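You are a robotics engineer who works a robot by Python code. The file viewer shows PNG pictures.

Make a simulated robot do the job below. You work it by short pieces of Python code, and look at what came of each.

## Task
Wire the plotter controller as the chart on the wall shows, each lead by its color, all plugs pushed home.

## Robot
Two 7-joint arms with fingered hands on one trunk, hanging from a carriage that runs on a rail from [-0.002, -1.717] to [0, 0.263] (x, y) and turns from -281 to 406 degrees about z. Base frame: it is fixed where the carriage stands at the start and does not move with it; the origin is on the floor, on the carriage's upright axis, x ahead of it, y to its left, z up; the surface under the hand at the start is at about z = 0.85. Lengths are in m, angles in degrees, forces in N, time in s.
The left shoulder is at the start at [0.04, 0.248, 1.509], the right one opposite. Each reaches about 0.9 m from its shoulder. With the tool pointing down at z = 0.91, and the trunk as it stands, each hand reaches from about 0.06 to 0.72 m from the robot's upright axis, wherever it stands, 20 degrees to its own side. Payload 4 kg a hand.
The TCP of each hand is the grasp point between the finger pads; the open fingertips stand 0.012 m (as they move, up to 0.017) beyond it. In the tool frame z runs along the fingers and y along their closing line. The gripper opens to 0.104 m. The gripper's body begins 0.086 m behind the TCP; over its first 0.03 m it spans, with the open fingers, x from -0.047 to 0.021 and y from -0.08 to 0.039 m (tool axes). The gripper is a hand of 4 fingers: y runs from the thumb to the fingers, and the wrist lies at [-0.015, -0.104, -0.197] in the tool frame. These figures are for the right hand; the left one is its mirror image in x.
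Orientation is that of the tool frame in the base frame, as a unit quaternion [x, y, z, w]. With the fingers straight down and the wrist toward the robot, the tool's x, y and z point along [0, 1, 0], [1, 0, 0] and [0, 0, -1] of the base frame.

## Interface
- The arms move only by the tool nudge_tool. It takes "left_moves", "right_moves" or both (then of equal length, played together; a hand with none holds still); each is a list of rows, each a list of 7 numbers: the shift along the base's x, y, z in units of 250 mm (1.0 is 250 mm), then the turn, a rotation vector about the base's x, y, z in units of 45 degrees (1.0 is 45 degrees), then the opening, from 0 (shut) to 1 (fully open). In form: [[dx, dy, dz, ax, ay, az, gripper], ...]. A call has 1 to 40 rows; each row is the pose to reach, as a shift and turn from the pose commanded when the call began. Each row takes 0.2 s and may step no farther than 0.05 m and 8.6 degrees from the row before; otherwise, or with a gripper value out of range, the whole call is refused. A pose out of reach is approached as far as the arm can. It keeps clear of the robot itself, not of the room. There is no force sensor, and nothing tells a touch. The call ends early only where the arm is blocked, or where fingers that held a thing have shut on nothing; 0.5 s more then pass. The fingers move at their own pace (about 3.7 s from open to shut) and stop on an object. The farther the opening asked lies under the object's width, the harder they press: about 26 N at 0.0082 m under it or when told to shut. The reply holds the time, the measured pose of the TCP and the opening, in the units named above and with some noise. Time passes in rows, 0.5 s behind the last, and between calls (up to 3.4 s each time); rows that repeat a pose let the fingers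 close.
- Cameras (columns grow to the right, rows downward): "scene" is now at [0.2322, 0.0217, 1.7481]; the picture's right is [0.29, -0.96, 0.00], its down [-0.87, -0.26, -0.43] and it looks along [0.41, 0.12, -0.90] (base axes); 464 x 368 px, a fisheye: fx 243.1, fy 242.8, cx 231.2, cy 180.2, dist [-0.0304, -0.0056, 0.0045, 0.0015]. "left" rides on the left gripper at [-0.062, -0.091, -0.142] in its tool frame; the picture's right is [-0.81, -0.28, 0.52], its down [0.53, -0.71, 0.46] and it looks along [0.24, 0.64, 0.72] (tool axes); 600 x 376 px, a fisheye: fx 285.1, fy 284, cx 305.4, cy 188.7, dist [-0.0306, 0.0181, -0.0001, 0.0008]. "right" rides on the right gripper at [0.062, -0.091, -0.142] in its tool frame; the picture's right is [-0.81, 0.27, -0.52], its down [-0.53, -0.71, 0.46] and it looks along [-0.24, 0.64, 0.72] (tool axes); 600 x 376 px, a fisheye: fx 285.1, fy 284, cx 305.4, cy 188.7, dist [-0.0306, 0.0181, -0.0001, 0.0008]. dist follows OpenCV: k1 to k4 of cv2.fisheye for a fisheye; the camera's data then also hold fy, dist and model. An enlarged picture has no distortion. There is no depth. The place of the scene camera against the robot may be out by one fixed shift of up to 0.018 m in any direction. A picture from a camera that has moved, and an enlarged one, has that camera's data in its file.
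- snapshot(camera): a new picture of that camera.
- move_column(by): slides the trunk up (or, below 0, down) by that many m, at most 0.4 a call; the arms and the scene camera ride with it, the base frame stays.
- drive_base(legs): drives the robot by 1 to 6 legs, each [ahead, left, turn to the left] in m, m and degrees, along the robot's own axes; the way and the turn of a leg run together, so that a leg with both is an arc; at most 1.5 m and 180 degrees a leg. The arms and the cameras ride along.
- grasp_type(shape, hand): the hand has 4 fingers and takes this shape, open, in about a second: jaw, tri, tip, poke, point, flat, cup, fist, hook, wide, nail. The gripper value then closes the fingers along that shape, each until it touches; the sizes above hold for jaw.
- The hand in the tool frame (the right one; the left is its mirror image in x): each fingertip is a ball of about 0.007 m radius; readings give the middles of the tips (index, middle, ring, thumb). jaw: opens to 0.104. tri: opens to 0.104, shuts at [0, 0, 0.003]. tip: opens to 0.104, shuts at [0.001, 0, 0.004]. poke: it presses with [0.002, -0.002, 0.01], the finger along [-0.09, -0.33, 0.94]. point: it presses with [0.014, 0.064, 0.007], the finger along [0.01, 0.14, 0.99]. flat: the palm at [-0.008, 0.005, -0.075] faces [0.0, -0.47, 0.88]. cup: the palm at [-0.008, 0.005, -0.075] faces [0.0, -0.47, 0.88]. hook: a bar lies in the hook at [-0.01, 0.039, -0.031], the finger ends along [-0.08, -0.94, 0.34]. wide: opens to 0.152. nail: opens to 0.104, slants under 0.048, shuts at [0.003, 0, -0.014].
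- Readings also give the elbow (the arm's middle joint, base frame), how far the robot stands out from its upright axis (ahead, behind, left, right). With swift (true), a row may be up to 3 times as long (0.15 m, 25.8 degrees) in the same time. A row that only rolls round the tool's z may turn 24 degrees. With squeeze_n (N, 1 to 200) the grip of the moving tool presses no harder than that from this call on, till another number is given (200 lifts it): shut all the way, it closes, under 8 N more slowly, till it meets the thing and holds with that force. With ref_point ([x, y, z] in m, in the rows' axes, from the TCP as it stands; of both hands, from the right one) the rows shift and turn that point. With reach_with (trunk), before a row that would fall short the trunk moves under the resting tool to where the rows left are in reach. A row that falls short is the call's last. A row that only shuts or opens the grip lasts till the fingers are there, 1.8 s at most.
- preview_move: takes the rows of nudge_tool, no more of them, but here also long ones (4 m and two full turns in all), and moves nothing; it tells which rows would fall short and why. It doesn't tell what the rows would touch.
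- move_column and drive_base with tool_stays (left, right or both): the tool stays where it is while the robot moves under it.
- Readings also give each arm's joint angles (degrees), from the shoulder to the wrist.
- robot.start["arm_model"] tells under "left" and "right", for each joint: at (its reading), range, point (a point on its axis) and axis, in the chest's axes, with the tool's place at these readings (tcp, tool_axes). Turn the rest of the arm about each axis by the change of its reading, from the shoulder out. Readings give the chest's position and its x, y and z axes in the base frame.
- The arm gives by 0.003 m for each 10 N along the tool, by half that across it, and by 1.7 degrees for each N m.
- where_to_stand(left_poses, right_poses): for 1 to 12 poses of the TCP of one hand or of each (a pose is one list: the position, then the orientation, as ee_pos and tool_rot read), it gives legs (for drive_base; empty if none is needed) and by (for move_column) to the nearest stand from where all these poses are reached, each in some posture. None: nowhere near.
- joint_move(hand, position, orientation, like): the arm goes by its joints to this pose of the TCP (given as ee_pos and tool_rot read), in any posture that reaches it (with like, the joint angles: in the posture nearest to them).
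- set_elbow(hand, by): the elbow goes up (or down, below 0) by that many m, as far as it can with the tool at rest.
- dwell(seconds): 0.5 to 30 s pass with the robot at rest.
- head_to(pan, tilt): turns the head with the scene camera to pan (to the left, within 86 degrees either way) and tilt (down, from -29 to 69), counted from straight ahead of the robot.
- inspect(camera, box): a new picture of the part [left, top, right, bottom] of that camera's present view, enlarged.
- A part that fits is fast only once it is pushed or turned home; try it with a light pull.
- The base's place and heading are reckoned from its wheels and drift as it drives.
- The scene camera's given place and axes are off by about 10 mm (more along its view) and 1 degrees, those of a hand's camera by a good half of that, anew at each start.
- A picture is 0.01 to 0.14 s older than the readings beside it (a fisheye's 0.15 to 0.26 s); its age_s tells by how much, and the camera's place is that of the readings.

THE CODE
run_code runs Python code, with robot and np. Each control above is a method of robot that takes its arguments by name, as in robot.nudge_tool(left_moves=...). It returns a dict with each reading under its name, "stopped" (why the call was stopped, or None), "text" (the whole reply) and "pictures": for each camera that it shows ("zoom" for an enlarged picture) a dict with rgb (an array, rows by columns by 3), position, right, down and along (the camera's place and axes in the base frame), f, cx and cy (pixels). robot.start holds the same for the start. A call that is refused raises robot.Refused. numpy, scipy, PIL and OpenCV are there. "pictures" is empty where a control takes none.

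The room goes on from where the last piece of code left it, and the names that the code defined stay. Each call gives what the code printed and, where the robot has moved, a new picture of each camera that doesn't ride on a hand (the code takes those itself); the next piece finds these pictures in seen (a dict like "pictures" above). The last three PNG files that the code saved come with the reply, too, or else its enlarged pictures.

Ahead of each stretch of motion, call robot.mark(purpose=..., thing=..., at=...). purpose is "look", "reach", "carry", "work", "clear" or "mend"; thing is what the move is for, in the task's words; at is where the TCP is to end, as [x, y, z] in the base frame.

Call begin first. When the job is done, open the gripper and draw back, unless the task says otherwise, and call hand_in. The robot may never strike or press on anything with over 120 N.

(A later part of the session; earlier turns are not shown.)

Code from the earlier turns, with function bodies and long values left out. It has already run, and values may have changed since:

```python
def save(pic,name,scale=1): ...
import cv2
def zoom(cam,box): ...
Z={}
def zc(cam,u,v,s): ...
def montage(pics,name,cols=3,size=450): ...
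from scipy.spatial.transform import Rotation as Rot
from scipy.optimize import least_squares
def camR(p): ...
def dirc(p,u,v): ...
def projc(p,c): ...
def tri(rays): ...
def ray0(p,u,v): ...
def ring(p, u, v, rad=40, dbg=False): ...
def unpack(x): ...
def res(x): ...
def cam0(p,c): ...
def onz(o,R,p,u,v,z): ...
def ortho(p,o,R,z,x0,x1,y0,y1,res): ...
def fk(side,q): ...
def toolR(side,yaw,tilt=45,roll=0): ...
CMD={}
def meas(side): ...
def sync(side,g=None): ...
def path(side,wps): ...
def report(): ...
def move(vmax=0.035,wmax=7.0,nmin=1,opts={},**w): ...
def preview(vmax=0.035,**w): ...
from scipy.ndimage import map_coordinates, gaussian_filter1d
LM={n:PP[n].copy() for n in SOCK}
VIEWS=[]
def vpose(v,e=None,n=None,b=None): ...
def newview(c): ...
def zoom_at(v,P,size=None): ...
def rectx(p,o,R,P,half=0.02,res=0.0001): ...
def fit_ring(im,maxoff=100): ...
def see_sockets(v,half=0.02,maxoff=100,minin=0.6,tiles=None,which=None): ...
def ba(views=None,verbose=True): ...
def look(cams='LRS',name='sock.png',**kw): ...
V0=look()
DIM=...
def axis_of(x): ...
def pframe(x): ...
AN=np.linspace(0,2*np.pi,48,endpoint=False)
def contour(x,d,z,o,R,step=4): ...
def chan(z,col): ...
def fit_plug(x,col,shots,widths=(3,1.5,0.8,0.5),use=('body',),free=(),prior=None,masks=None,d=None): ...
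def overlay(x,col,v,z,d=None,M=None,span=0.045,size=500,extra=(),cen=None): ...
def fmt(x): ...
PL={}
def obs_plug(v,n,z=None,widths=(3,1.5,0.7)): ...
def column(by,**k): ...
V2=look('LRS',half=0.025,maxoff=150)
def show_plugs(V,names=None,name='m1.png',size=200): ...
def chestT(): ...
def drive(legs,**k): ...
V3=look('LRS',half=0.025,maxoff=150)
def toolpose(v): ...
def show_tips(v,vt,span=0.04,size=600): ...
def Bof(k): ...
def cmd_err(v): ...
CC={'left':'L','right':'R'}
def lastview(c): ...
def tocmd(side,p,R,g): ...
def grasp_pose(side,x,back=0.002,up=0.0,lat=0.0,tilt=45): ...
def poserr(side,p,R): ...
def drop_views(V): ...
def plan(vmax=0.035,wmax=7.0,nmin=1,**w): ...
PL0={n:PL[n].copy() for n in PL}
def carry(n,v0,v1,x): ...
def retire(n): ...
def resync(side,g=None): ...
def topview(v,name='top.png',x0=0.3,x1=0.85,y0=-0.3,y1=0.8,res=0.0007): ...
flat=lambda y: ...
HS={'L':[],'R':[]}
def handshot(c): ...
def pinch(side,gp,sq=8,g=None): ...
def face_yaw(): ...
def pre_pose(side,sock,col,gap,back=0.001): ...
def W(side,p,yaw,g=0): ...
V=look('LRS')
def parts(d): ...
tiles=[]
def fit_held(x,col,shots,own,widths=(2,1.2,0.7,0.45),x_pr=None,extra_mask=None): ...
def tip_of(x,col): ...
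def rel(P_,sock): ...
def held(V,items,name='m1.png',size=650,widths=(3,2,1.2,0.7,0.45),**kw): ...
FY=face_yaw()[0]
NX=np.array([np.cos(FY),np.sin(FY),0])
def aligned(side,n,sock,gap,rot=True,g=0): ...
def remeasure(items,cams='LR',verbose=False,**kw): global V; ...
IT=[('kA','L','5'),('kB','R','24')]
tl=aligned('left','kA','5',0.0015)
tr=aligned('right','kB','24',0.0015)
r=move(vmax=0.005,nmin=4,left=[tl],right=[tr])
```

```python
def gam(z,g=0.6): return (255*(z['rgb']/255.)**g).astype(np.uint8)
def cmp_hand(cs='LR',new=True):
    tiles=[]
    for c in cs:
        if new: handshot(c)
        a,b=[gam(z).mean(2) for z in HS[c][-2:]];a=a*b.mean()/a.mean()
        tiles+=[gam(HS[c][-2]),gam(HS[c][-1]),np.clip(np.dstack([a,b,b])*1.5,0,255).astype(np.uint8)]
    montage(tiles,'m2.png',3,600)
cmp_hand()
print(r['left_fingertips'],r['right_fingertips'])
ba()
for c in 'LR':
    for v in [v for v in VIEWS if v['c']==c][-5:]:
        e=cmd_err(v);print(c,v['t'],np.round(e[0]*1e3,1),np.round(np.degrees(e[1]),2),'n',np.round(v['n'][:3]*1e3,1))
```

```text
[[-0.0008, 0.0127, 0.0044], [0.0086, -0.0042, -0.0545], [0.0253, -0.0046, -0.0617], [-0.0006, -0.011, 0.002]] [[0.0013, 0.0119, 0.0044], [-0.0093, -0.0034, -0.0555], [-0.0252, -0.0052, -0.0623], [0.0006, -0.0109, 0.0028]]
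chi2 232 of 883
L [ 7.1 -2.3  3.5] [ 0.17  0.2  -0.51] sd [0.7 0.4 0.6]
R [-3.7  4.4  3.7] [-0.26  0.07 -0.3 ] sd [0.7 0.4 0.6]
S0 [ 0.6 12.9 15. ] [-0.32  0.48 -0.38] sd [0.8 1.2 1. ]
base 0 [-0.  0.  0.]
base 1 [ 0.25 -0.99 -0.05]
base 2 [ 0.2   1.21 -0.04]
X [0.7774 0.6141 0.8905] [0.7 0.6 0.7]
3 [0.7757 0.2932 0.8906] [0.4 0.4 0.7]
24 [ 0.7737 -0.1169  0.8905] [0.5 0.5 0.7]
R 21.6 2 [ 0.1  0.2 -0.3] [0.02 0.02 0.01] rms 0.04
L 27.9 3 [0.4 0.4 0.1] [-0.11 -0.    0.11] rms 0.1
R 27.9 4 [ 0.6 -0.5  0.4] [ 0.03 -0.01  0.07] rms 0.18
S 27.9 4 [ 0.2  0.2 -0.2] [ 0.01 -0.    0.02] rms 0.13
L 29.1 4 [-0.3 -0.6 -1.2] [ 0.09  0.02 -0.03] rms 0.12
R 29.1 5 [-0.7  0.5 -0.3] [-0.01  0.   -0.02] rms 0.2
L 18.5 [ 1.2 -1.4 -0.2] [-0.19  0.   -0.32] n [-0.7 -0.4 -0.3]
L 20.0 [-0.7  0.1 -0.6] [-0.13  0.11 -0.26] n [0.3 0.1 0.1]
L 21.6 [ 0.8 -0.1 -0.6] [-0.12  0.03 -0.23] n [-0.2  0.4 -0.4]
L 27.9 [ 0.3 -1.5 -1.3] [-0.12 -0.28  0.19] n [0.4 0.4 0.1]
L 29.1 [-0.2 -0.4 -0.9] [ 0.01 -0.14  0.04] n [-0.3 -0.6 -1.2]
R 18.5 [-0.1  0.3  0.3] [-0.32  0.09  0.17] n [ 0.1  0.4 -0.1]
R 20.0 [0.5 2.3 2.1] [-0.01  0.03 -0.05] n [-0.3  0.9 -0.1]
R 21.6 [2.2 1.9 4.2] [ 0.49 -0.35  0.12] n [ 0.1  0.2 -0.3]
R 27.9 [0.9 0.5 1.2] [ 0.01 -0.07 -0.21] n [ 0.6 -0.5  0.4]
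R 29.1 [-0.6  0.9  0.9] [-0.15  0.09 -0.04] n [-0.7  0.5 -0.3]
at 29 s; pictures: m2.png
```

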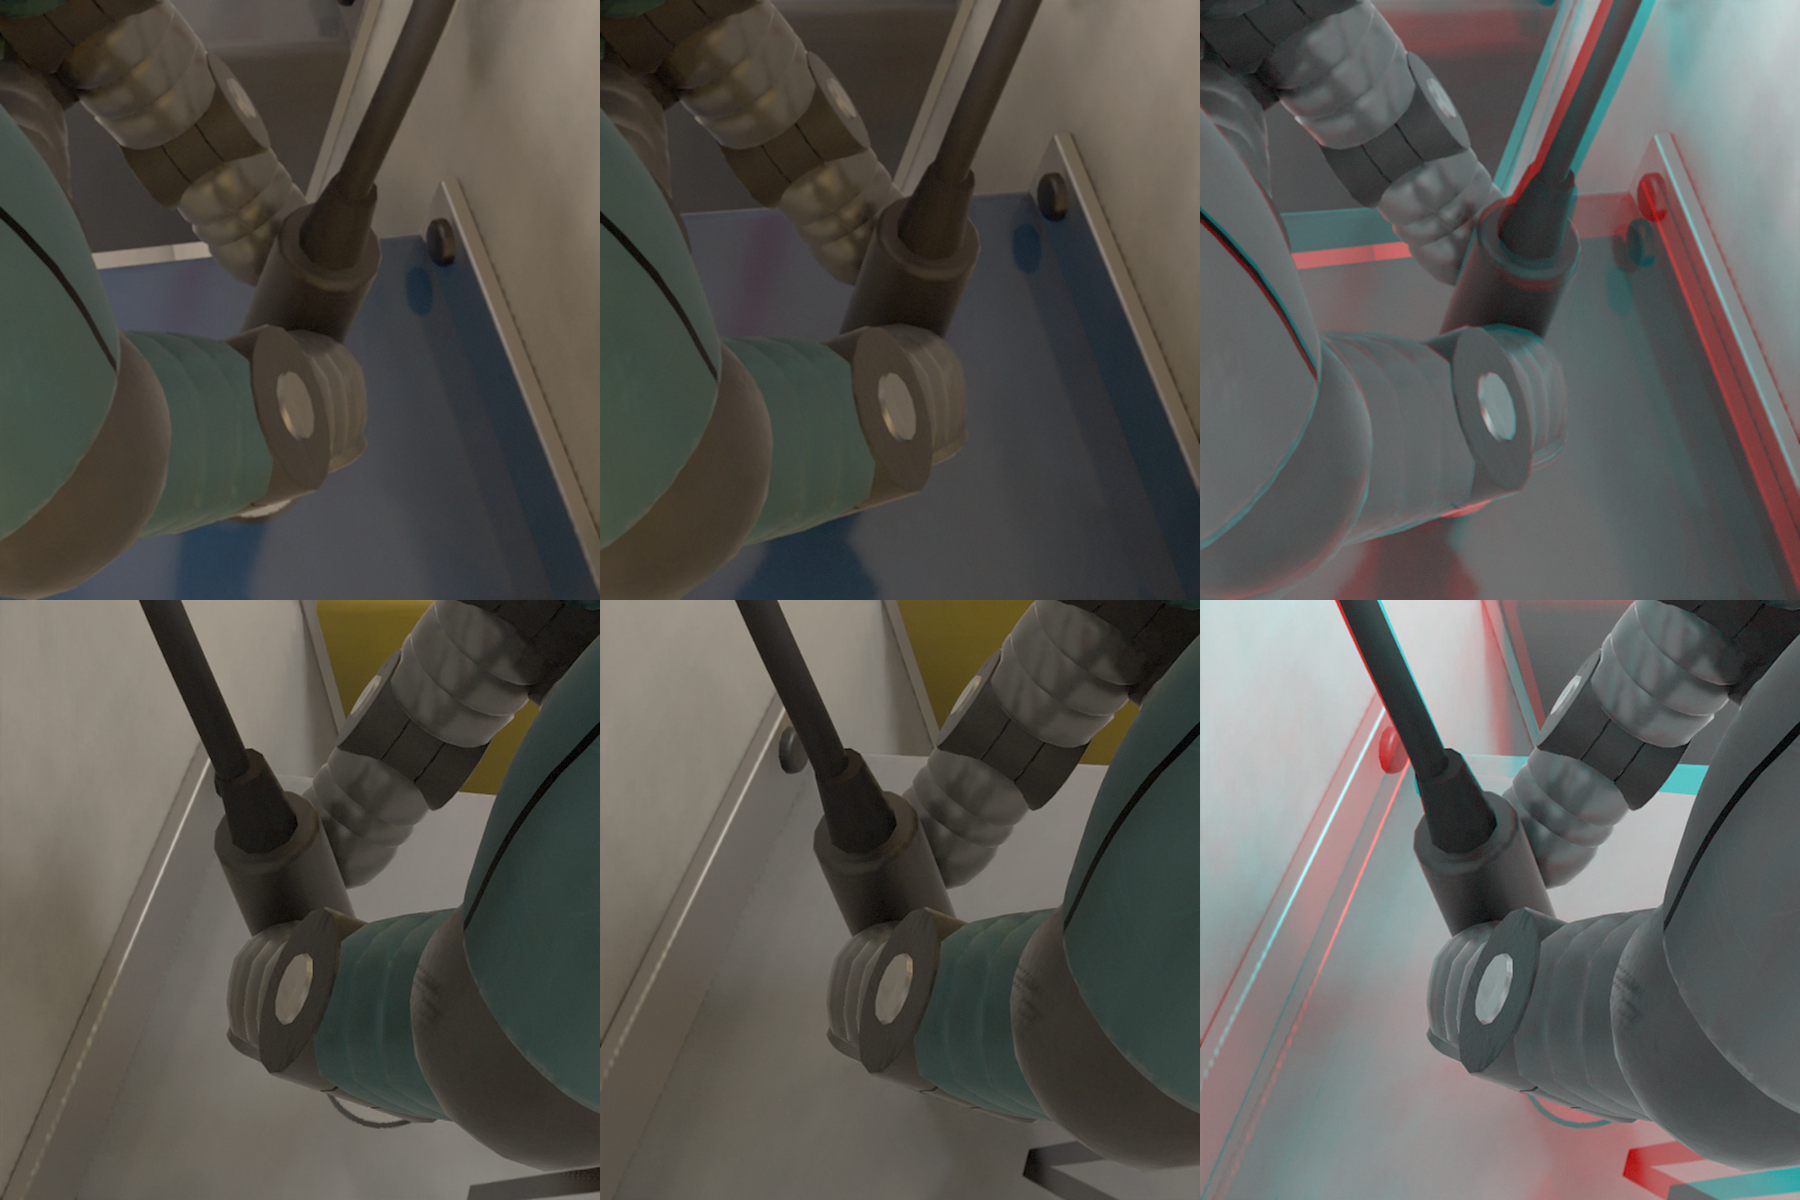

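```python
SCR={}
for n,h in (('X',0.018),('Y',0.018),('3',0.1283),('PEN',0.018),('WARN',0.023),('24',0.043)):
    for sg,t in ((1,'l'),(-1,'r')): SCR['s'+n+t]=LM[n]+[-0.0058,sg*h,-0.0372]
SQ=np.concatenate([np.c_[r_*np.cos(AN),r_*np.sin(AN),np.full(48,z_)] for z_,r_ in((-.0008,.0034),(.0003,.0034),(.0008,.0029))])
def fit_screw(v,z,P_,widths=(2.0,1.0,0.6)):
    o,R=vpose(v);c=(P_-o)@R;ppm=z['f']/c[2]/1000;c0=projc(z,c);H=z['rgb'].shape[0]
    if c0.min()<5*ppm or c0.max()>H-5*ppm: return None
    uv=projc(z,(P_+SQ-o)@R);uv=uv[cv2.convexHull(uv.astype(np.float32),returnPoints=False)[:,0]]
    e=np.roll(uv,-1,0)-uv;ln=np.linalg.norm(e,axis=1);cum=np.r_[0,np.cumsum(ln)];s_=np.linspace(0,cum[-1],48,endpoint=False);j=np.searchsorted(cum,s_,'right')-1
    p=uv[j]+e[j]*((s_-cum[j])/ln[j])[:,None];n=np.c_[e[j,1],-e[j,0]]/ln[j,None];n*=np.sign(((p-c0)*n).sum(1))[:,None]
    g=cv2.GaussianBlur(np.log(z['rgb'].astype(np.float32).mean(2)+4),(0,0),0.9);gy,gx=np.gradient(g)
    def score(sh):
        q=p[None]+sh[:,None];co=[q[...,1],q[...,0]]
        d=map_coordinates(gx,co,order=1)*n[:,0]+map_coordinates(gy,co,order=1)*n[:,1];return d
    t=np.arange(-2.2*ppm,2.2*ppm,0.7);sh=np.stack(np.meshgrid(t,t),-1).reshape(-1,2);b=sh[np.tanh(score(sh)/0.05).mean(1).argmax()]
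    t=np.arange(-1.5,1.51,0.1);sh=b+np.stack(np.meshgrid(t,t),-1).reshape(-1,2);S=score(sh);k=np.tanh(S/0.12).mean(1).argmax()
    return c0+sh[k],(S[k]>0.02).mean(),p+sh[k]
def see_screws(v,zs=None,tiles=None):
    o,R=vpose(v)
    for n in SCR:
        P_=LM.get(n,SCR[n]);best=None
        for z in (zs or [zoom_at(v,P_,44)]):
            f=fit_screw(v,z,P_) if z else None
            if f and f[1]>0.8 and (best is None or z['f']>best[1]['f']): best=(f,z)
        im=np.zeros((9,9,3),np.uint8)
        if best:
            f,z=best;v['obs'][n]=(dirc(z,*f[0]),0.7)
            h=int(z['f']/((P_-o)@R)[2]*0.008);A=np.array([[60/h,0,60-f[0][0]*60/h],[0,60/h,60-f[0][1]*60/h]]);im=cv2.warpAffine(gam(z),A,(120,120),flags=cv2.INTER_CUBIC)
            for q in f[2][::2]: cv2.circle(im,tuple(int(round(a)) for a in A@np.r_[q,1]),1,(0,255,0),-1)
        if tiles is not None: tiles.append(im)
tiles=[]
for c in 'LRS': see_screws(V0[c],[Z[k] for k in Z if k[0]==c and Z[k]['f']>1000],tiles)
V['S']=look('S',name=None)['S']
for c in 'LRS': see_screws(V[c],None,tiles)
montage(tiles,'m1.png',12,120)
for n in SCR:
    k=sum(n in v['obs'] for v in VIEWS)
    if k>=2: LM[n]=SCR[n].copy()
ba()
for n in SCR:
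    if n in LM: print(n,rel(LM[n],n[1:-1]),sum(n in v['obs'] for v in VIEWS))
```

```text
chi2 279 of 1054
L [ 7.2 -2.3  3.6] [ 0.17  0.2  -0.51] sd [0.7 0.4 0.6]
R [-3.9  4.5  3.8] [-0.26  0.07 -0.3 ] sd [0.7 0.4 0.6]
S0 [ 0.7 12.5 15.1] [-0.35  0.47 -0.39] sd [0.8 1.2 1. ]
base 0 [-0.  0.  0.]
base 1 [ 0.21 -0.95 -0.05]
base 2 [ 0.19  1.27 -0.05]
X [0.7774 0.614  0.8903] [0.6 0.6 0.7]
3 [0.7758 0.2932 0.8904] [0.4 0.4 0.7]
24 [ 0.7738 -0.1169  0.8904] [0.5 0.5 0.7]
L 27.9 3 [0.4 0.4 0.1] [-0.1  -0.    0.11] rms 0.11
R 27.9 4 [ 0.7 -0.5  0.4] [ 0.03 -0.01  0.08] rms 0.18
S 27.9 4 [ 0.2  0.1 -0.2] [ 0.01 -0.    0.01] rms 0.11
L 29.1 10 [-0.3 -0.7 -1.2] [ 0.09  0.02 -0.02] rms 0.22
R 29.1 14 [-0.7  0.5 -0.3] [-0.01  0.01 -0.04] rms 0.24
S 29.1 11 [ 0.2  0.1 -0.2] [0.01 0.02 0.02] rms 0.65
sXl [ -6.94  20.62 -35.89] 2
sXr [ -6.83 -21.71 -36.09] 4
sYl [ -6.99  20.64 -35.71] 2
sYr [ -6.6  -21.56 -36.17] 5
s3l [ -7.3  127.33 -36.2 ] 3
s3r [  -6.55 -126.84  -36.2 ] 4
sPENl [ -7.05  17.08 -36.09] 6
sPENr [ -6.95 -16.93 -36.06] 6
sWARNl [ -7.07  22.03 -36.02] 6
sWARNr [ -7.01 -21.85 -36.11] 6
s24l [ -7.1   42.12 -36.09] 4
s24r [ -7.02 -41.74 -35.93] 3
at 29 s; pictures: m1.png
```

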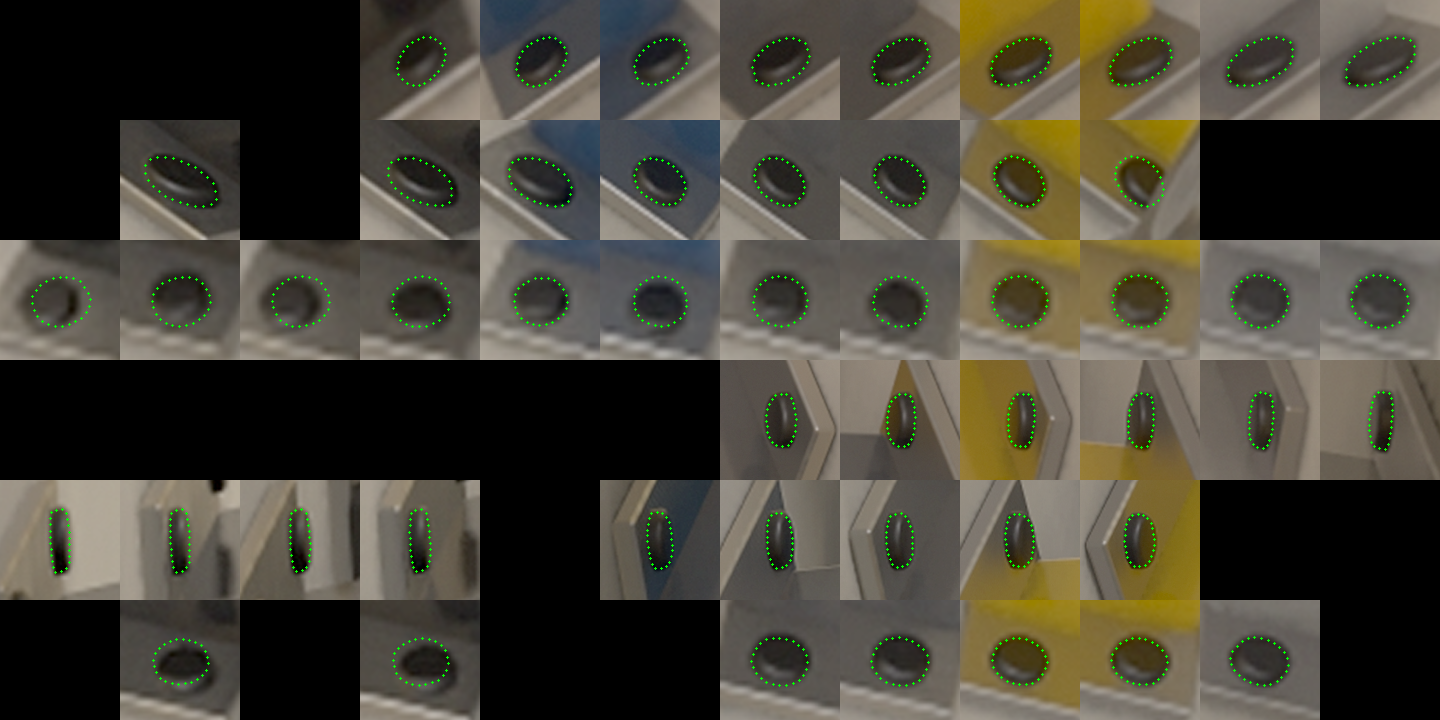

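```python
NY=np.array([-NX[1],NX[0],0])
for n,h in (('X',0.022),('Y',0.022),('3',0.1272),('PEN',0.017),('WARN',0.022),('24',0.042)):
    for sg,t in ((1,'l'),(-1,'r')): LM['s'+n+t]=LM[n]-0.007*NX+sg*h*NY+[0,0,-0.0361]
SQ=np.concatenate([np.c_[r_*np.cos(AN),r_*np.sin(AN),np.full(48,z_)] for z_,r_ in((-.001,.0035),(.0006,.0035),(.001,.0031))])
tiles=[]
for v in VIEWS:
    for n in SCR: v['obs'].pop(n,None)
for c in 'LRS': see_screws(V0[c],[Z[k] for k in Z if k[0]==c and Z[k]['f']>1000],tiles)
V0['R']['obs'].pop('sWARNr',None)
for c in 'LRS': see_screws(V[c],None,tiles)
montage(tiles,'m2.png',12,120)
ba()
def look(cams='LRS',name='sock.png',**kw):
    tiles=[];out={}
    for c in cams:
        v=newview(c);see_sockets(v,tiles=tiles,**kw);VIEWS.append(v);out[c]=v
    ba(verbose=False)
    t2=[]
    for c in cams: see_screws(out[c],None,t2)
    if name: montage(sum([tiles[10*i:10*i+10]+t2[12*i:12*i+12] for i in range(len(cams))],[]),name,22,90)
    return out
FY=face_yaw()[0];NX=np.array([np.cos(FY),np.sin(FY),0])
held(V,IT)
```

```text
chi2 246 of 1069
L [ 7.1 -2.2  3.6] [ 0.18  0.2  -0.51] sd [0.7 0.4 0.6]
R [-3.7  4.5  3.7] [-0.26  0.06 -0.29] sd [0.7 0.4 0.6]
S0 [ 0.4 13.2 15.2] [-0.3   0.48 -0.38] sd [0.8 1.2 1. ]
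base 0 [-0.  0.  0.]
base 1 [ 0.28 -0.99 -0.05]
base 2 [ 0.23  1.24 -0.04]
X [0.7775 0.6141 0.8904] [0.6 0.6 0.7]
3 [0.7758 0.2932 0.8905] [0.4 0.4 0.7]
24 [ 0.7738 -0.117   0.8905] [0.5 0.5 0.7]
L 27.9 3 [0.4 0.4 0.1] [-0.1  -0.    0.11] rms 0.11
R 27.9 4 [ 0.6 -0.5  0.4] [ 0.03 -0.01  0.07] rms 0.18
S 27.9 4 [ 0.2  0.1 -0.2] [ 0.01 -0.    0.01] rms 0.11
L 29.1 11 [-0.3 -0.7 -1.2] [ 0.09  0.02 -0.02] rms 0.15
R 29.1 15 [-0.7  0.6 -0.3] [-0.    0.05 -0.02] rms 0.21
S 29.1 13 [ 0.1  0.1 -0.2] [0.01 0.01 0.01] rms 0.24
kA tip [-2.51  2.31  0.76] front [-11.5    1.79   0.69] yaw 3.3 pitch 0.4 [86, 145] 0.58
    in tool [-1.15  0.15  4.68] [ 0.742 -0.051  0.669]
kB tip [-2.01  0.6  -0.67] front [-11.01   0.73  -0.76] yaw -0.9 pitch 0.6 [119, 90] 0.97
    in tool [2.85 1.23 5.15] [-0.757 -0.05   0.651]
at 29 s; pictures: m2.png, m1.png
```

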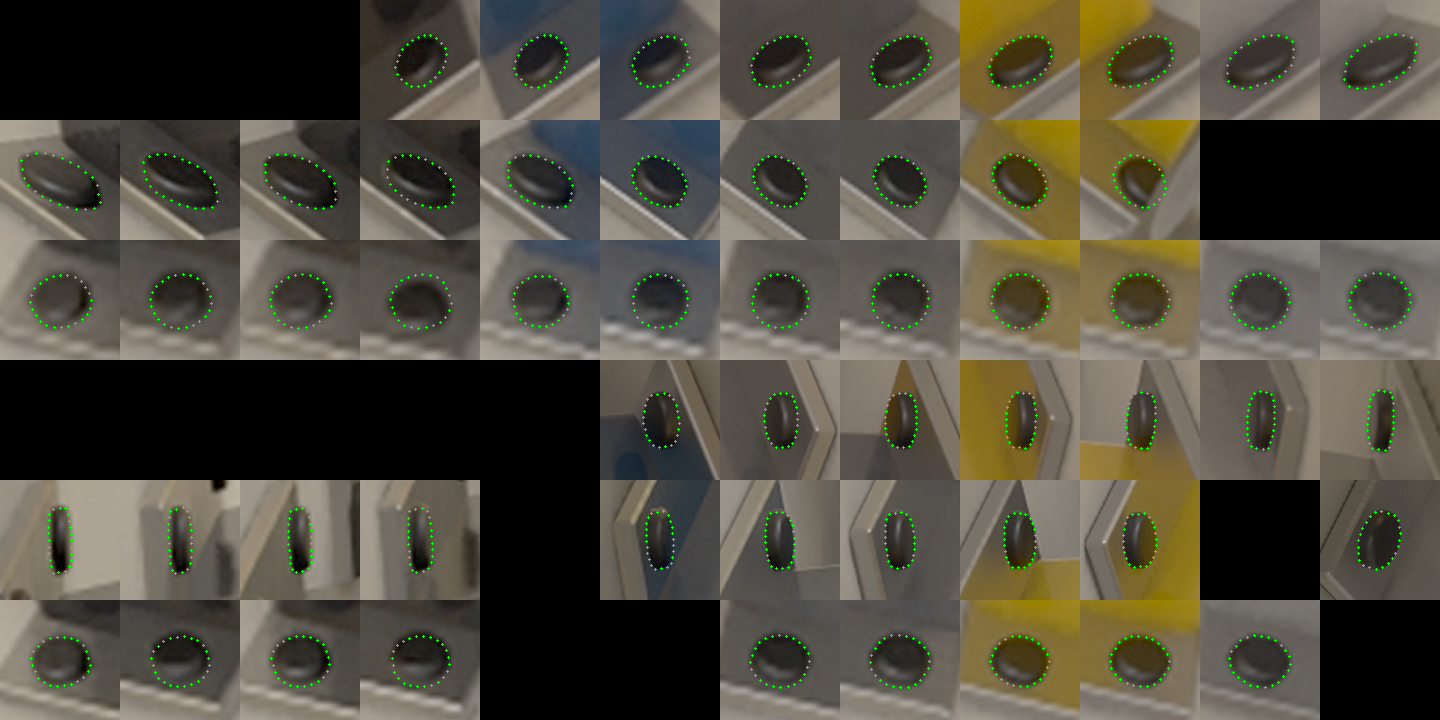

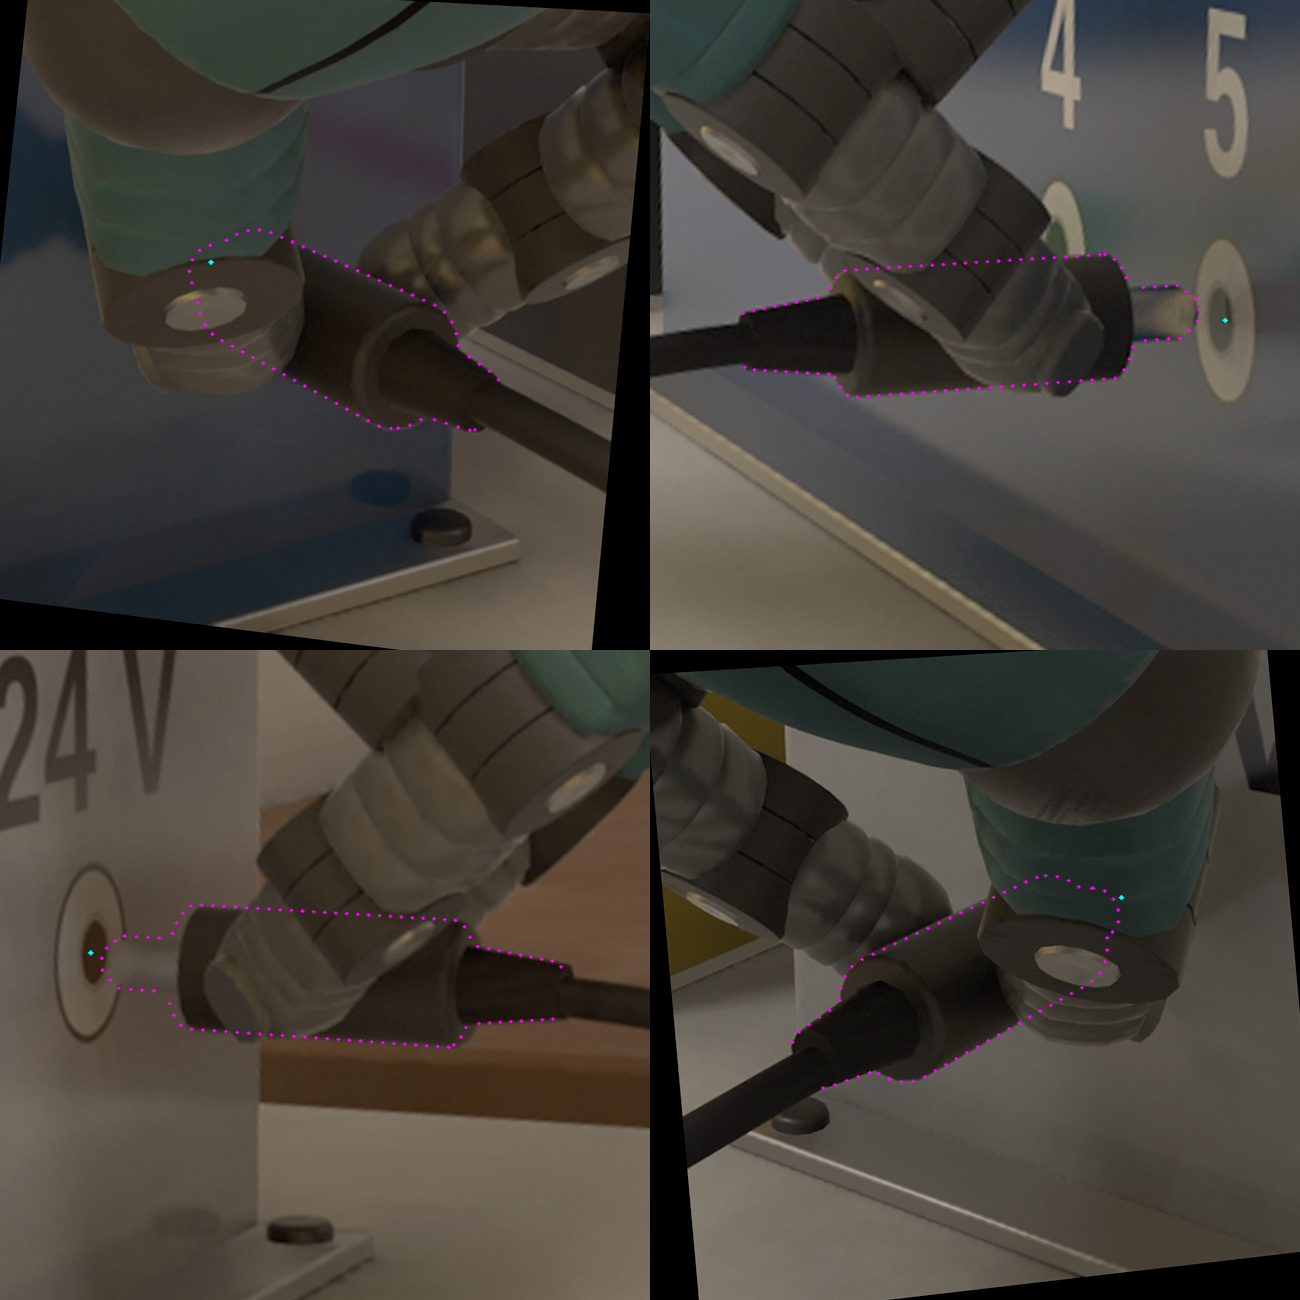

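```python
from scipy.optimize import differential_evolution
def fit_held(x,col,shots,own,widths=None,rng=(.003,.003,.003,.09,.09),extra_mask=None):
    x=np.array(x,float);d=DIM[col];pt=parts(d);poses=[vpose(v) for v,z in shots]
    for rnd in range(2):
        M=[]
        for (v,z),(o,R) in zip(shots,poses):
            ppm=z['f']/((x[:3]-o)@R)[2]/1000;C=contour(x,d,z,o,R,max(1.5,0.4*ppm));sg=max(0.9,(0.22 if rnd==0 else 0.11)*ppm)
            q=np.array([pt[c[0]][c[1]]*(1-c[3])+pt[c[0]][c[2]]*c[3] for c in C]);s_=q[:,0]*1e3;top=q[:,2]>0;ip=np.array([c[0]=='pin' for c in C])
            if own is None: vis=s_>-99
            elif v['c']==own: vis=np.where(top,s_<3,s_<-3)
            else: vis=np.where(top,(s_>10.5)|(s_<-16),(s_>10.5)|(s_<-2))
            if extra_mask: vis=extra_mask(v['c'],s_,top,vis)
            a=255*(z['rgb'].astype(np.float32)/255)**0.6
            im=cv2.GaussianBlur(np.dstack([a,chan({'rgb':a},col)]),(0,0),sg);gy,gx=np.gradient(im,axis=(0,1));k=np.hypot(sg,1.0)*2.5
            n=np.array([c[5] for c in C])[vis];ax=projc(z,(x[:3]+axis_of(x)*.01-o)@R)-projc(z,(x[:3]-o)@R);ax/=np.linalg.norm(ax)
            M.append((q[vis],n,ip[vis]|(col=='k'),(gx*k).astype(np.float32),(gy*k).astype(np.float32),1+np.abs(n@ax)))
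        def score(Y):
            Y=Y.T;ca,sa,cb,sb=np.cos(Y[:,3]),np.sin(Y[:,3]),np.cos(Y[:,4]),np.sin(Y[:,4])
            A=np.c_[cb*ca,cb*sa,sb];B=np.c_[-sa,ca,0*sa];F=np.stack([A,B,np.cross(A,B)],1);S=0;N=0
            for (q,n,un,gx,gy,wt),(v,z),(o,R) in zip(M,shots,poses):
                uv=projc(z,(Y[:,None,:3]+q@F-o)@R).astype(np.float32)
                g=cv2.remap(gx,uv[...,0],uv[...,1],cv2.INTER_LINEAR)*n[:,0,None]+cv2.remap(gy,uv[...,0],uv[...,1],cv2.INTER_LINEAR)*n[:,1,None]
                e=np.where(un,np.sqrt((g[...,:3]**2).mean(-1)),np.maximum(-g[...,3],0));S=S+(np.sqrt(e+2)*wt).sum(1);N+=wt.sum()
            return -S/N
        rg=np.array(rng)*(1 if rnd==0 else 0.3)
        so=differential_evolution(score,list(zip(x-rg,x+rg)),vectorized=True,updating='deferred',popsize=50,maxiter=150,tol=1e-4,seed=1,polish=False,strategy='rand1bin' if rnd==0 else 'best1bin',mutation=(0.3,0.8),recombination=0.9,x0=x)
        x=so.x
    return x,[len(m[0]) for m in M],-so.fun
import time;t0=time.time()
held(V,IT);held(V,IT);print(time.time()-t0)
```

```text
kA tip [-2.54  2.3   0.74] front [-11.52   1.79   0.68] yaw 3.2 pitch 0.4 [98, 167] 6.39
    in tool [-1.18  0.12  4.68] [ 0.741 -0.049  0.669]
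kB tip [-2.02  0.07 -0.04] front [-11.02   0.33  -0.27] yaw -1.7 pitch 1.5 [167, 104] 5.22
    in tool [2.68 1.02 4.94] [-0.767 -0.064  0.639]
kA tip [-2.54  2.32  0.73] front [-11.52   1.79   0.68] yaw 3.3 pitch 0.4 [97, 167] 6.51
    in tool [-1.17  0.14  4.68] [ 0.741 -0.051  0.669]
kB tip [-2.07  0.15 -0.05] front [-11.06   0.38  -0.28] yaw -1.5 pitch 1.5 [167, 104] 5.23
    in tool [2.72 1.03 4.92] [-0.767 -0.061  0.639]
13.883392333984375
at 29 s; pictures: m1.png
```

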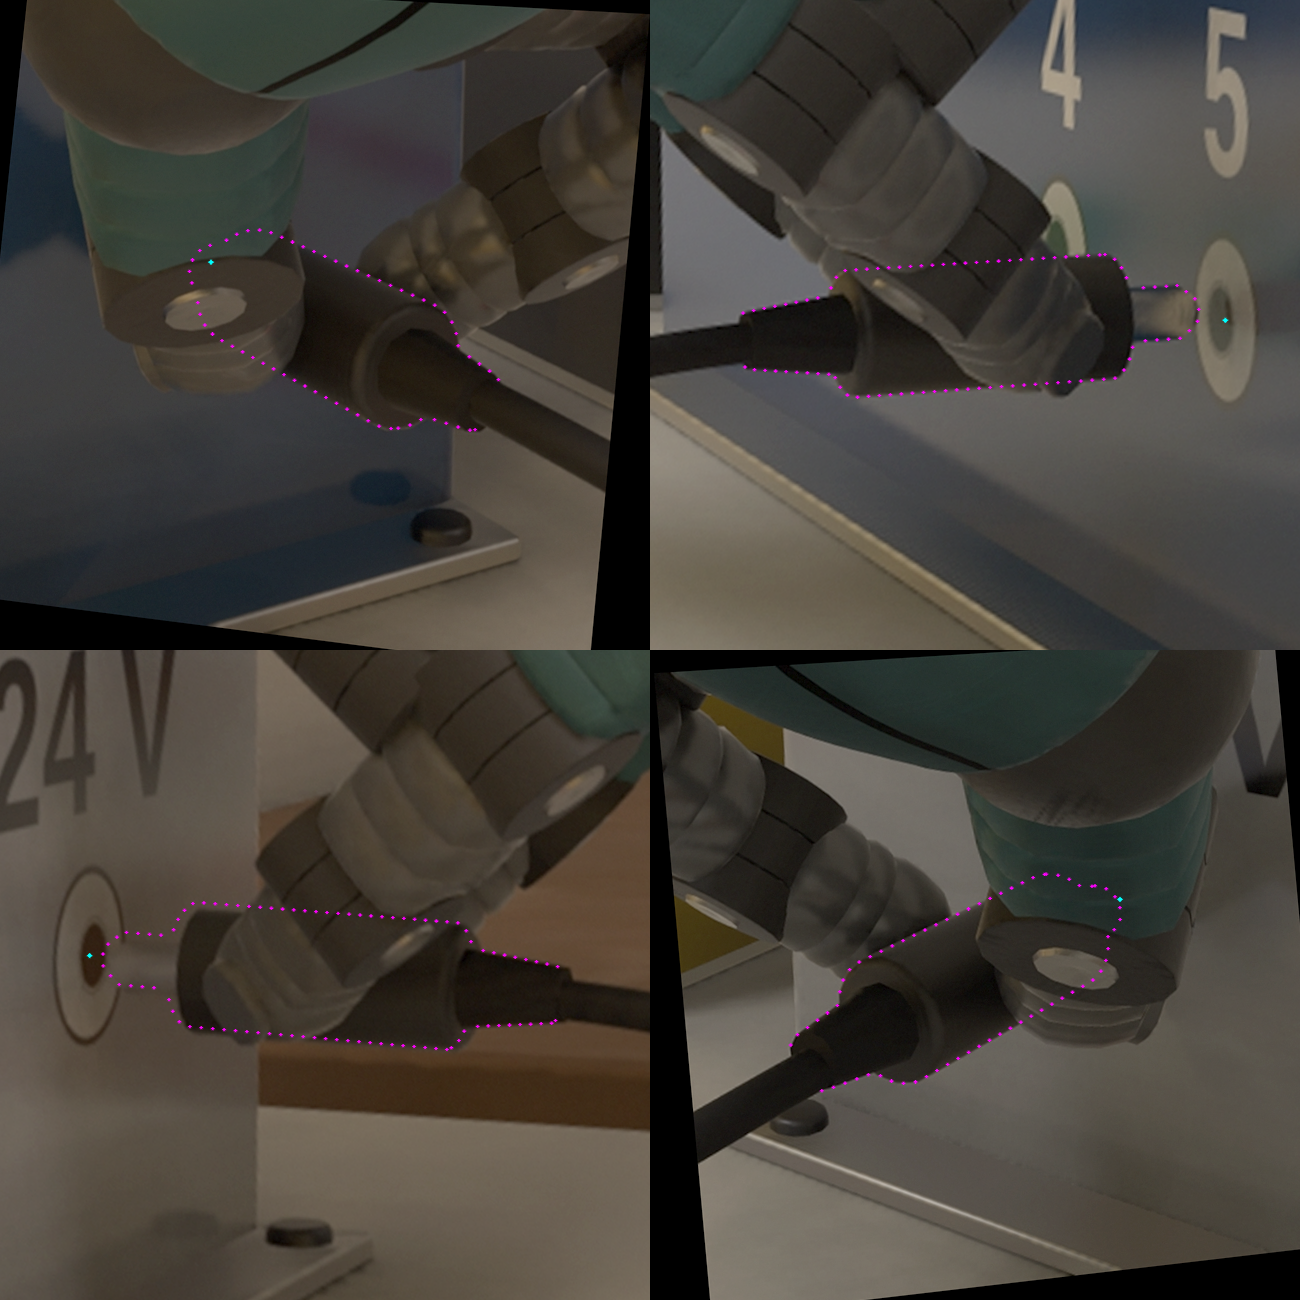

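```python
def fit_held(x,col,shots,own,widths=None,rng=(.003,.003,.003,.09,.09),extra_mask=None):
    x=np.r_[np.array(x,float),0];d=DIM[col];pt=parts(d);poses=[vpose(v) for v,z in shots]
    for rnd in range(2):
        M=[]
        for (v,z),(o,R) in zip(shots,poses):
            ppm=z['f']/((x[:3]-o)@R)[2]/1000;C=contour(x,d,z,o,R,max(1.5,0.4*ppm));sg=max(0.9,(0.22 if rnd==0 else 0.11)*ppm)
            q=np.array([pt[c[0]][c[1]]*(1-c[3])+pt[c[0]][c[2]]*c[3] for c in C]);s_=q[:,0]*1e3;top=q[:,2]>0;ip=np.array([c[0]=='pin' for c in C])
            if own is None: vis=s_>-99
            elif v['c']==own: vis=np.where(top,s_<3,s_<-3)
            else: vis=np.where(top,(s_>10.5)|(s_<-16),(s_>10.5)|(s_<-2))
            if extra_mask: vis=extra_mask(v['c'],s_,top,vis)
            a=255*(z['rgb'].astype(np.float32)/255)**0.6
            im=cv2.GaussianBlur(np.dstack([a,chan({'rgb':a},col)]),(0,0),sg);gy,gx=np.gradient(im,axis=(0,1));k=np.hypot(sg,1.0)*2.5
            n=np.array([c[5] for c in C])[vis];ax=projc(z,(x[:3]+axis_of(x)*.01-o)@R)-projc(z,(x[:3]-o)@R);ax/=np.linalg.norm(ax)
            M.append((q[vis],n,ip[vis]|(col=='k'),(gx*k).astype(np.float32),(gy*k).astype(np.float32),1+np.abs(n@ax)))
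        def score(Y):
            Y=Y.T;ca,sa,cb,sb=np.cos(Y[:,3]),np.sin(Y[:,3]),np.cos(Y[:,4]),np.sin(Y[:,4])
            A=np.c_[cb*ca,cb*sa,sb];B=np.c_[-sa,ca,0*sa];F=np.stack([A,B,np.cross(A,B)],1);S=0;N=0
            for i,((q,n,un,gx,gy,wt),(v,z),(o,R)) in enumerate(zip(M,shots,poses)):
                Wp=Y[:,None,:3]+q@F
                if v['c']==own or (own is None and i==0): Wp[...,2]+=Y[:,5,None]
                uv=projc(z,(Wp-o)@R).astype(np.float32)
                g=cv2.remap(gx,uv[...,0],uv[...,1],cv2.INTER_LINEAR)*n[:,0,None]+cv2.remap(gy,uv[...,0],uv[...,1],cv2.INTER_LINEAR)*n[:,1,None]
                e=np.where(un,np.sqrt((g[...,:3]**2).mean(-1)),np.maximum(-g[...,3],0));S=S+(np.sqrt(e+2)*wt).sum(1);N+=wt.sum()
            return -S/N+0.02*(Y[:,5]/0.0005)**2
        rg=np.r_[rng,0.001]*(1 if rnd==0 else 0.3)
        so=differential_evolution(score,list(zip(x-rg,x+rg)),vectorized=True,updating='deferred',popsize=50,maxiter=170,tol=1e-4,seed=1,polish=False,strategy='rand1bin' if rnd==0 else 'best1bin',mutation=(0.3,0.7),recombination=0.9,x0=x)
        x=so.x
    return x[:5],'dz %.2f'%(x[5]*1e3),-so.fun
held(V,IT)
```

```text
kA tip [-2.54  2.29  0.74] front [-11.52   1.78   0.68] yaw 3.3 pitch 0.4 dz 0.01 6.42
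    in tool [-1.17  0.14  4.67] [ 0.741 -0.05   0.669]
kB tip [-2.74  0.1  -0.8 ] front [-11.74   0.17  -0.9 ] yaw -0.5 pitch 0.7 dz 0.76 5.85
    in tool [3.54 0.59 4.78] [-0.759 -0.043  0.65 ]
at 29 s; pictures: m1.png
```

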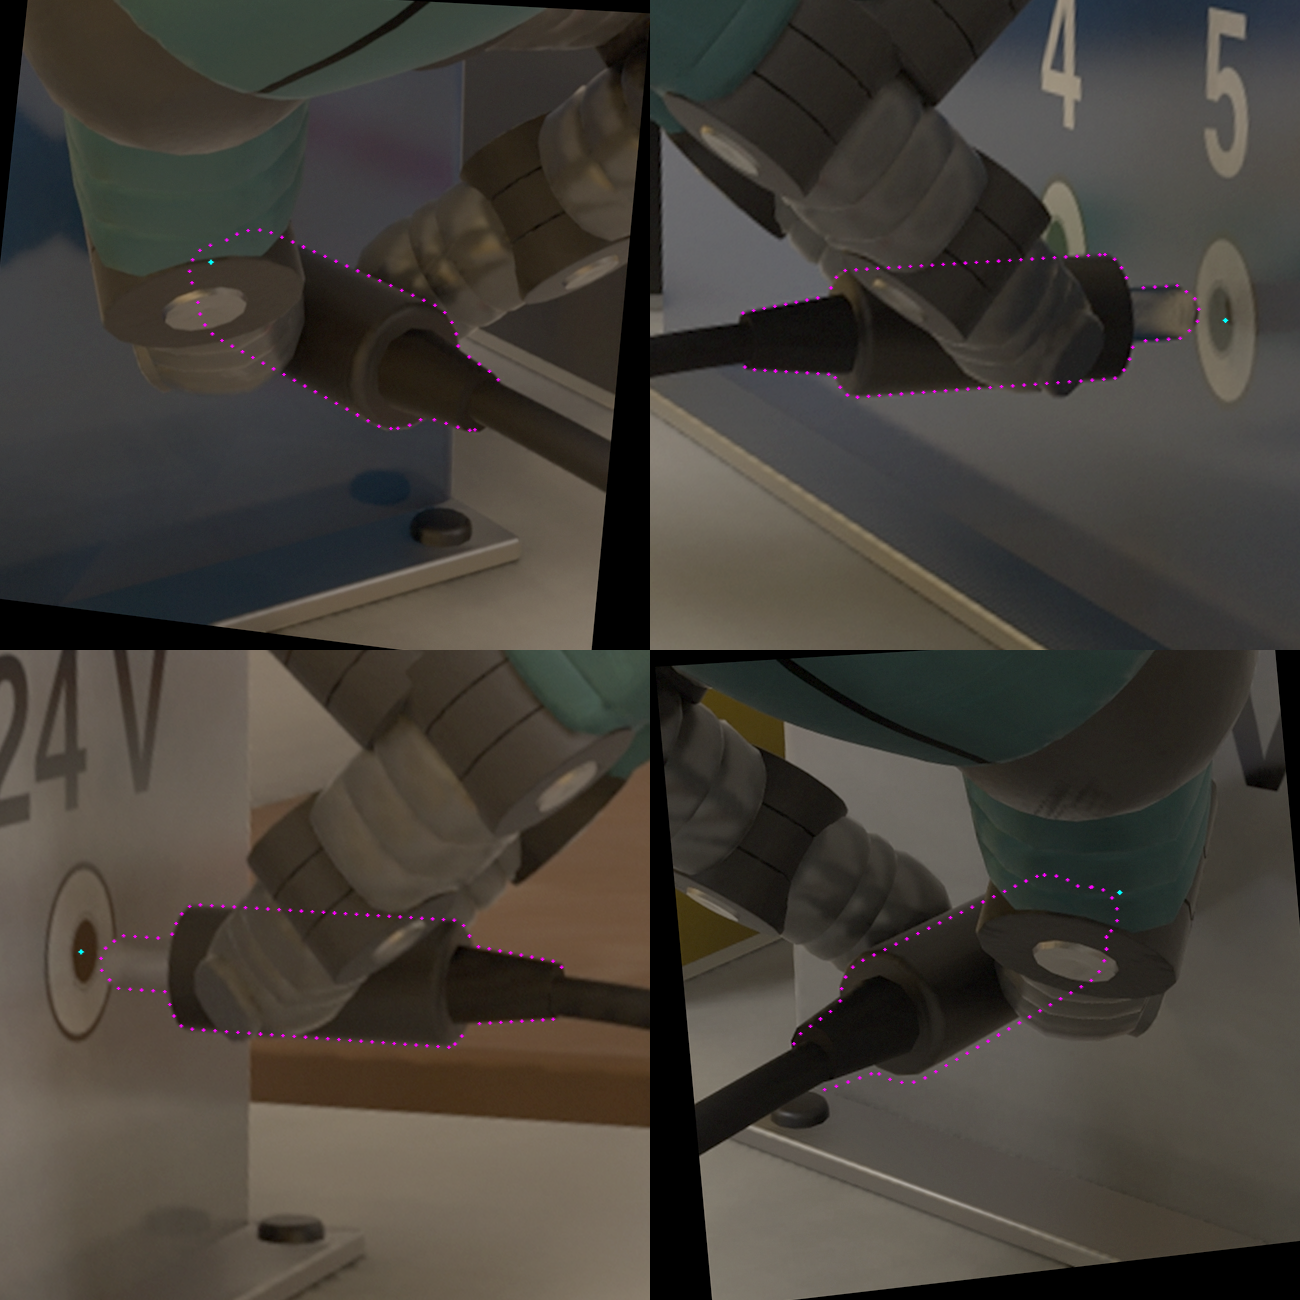

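```python
wl=[aligned('left','kA','5',g_) for g_ in (0.0015,-0.001,-0.005)];wr=[aligned('right','kB','24',g_) for g_ in (0.0015,-0.001,-0.005)]
robot.mark(purpose='work',thing='black lead',at=wr[-1][0].tolist())
r=move(vmax=0.002,wmax=2,left=wl,right=wr)
print(r['left_fingertips'],r['right_fingertips'])
nopin=lambda c,s_,top,vis:vis&(s_<16)
remeasure(IT,extra_mask=nopin);cmp_hand()
```

```text
rows 6
t 30.8 stopped None chest [-0.0004, 0.1611, 1.2094] base [-0.0001, 0.1609, -0.0]
  left [0.7529 0.1913 0.894 ] err mm [-2.1 -1.8 -1.7] deg [-0.14 -0.25 -0.06] w 0.0122 [53.2, 8.5, -39.3, 54.9, 63.1, -49.6, -91.3]
  right [ 0.7541 -0.1187  0.8955] err mm [-1.8  0.3 -0.1] deg [ 0.12  0.32 -0.14] w 0.0113 [56.1, 31.9, -42.5, 50.5, 93.2, -56.9, -113.0]
[[-0.0008, 0.0127, 0.0044], [0.0079, -0.0034, -0.056], [0.025, -0.005, -0.0629], [-0.0006, -0.011, 0.002]] [[0.0013, 0.0119, 0.0044], [-0.0089, -0.0032, -0.0564], [-0.0245, -0.0044, -0.0651], [0.0007, -0.0096, 0.002]]
kA tip [1.65 0.05 0.09] front [-7.33 -0.41 -0.48] yaw 2.9 pitch 3.6 dz 0.17 6.51
    in tool [-2.08  0.38  4.69] [ 0.779 -0.101  0.619]
kB tip [ 1.9  -0.01  0.14] front [-7.07 -0.01 -0.61] yaw 0.0 pitch 4.8 dz -0.01 6.37
    in tool [5.02 1.53 4.16] [-0.811 -0.043  0.583]
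at 31 s; pictures: scene, sock.png, m1.png, m2.png
```

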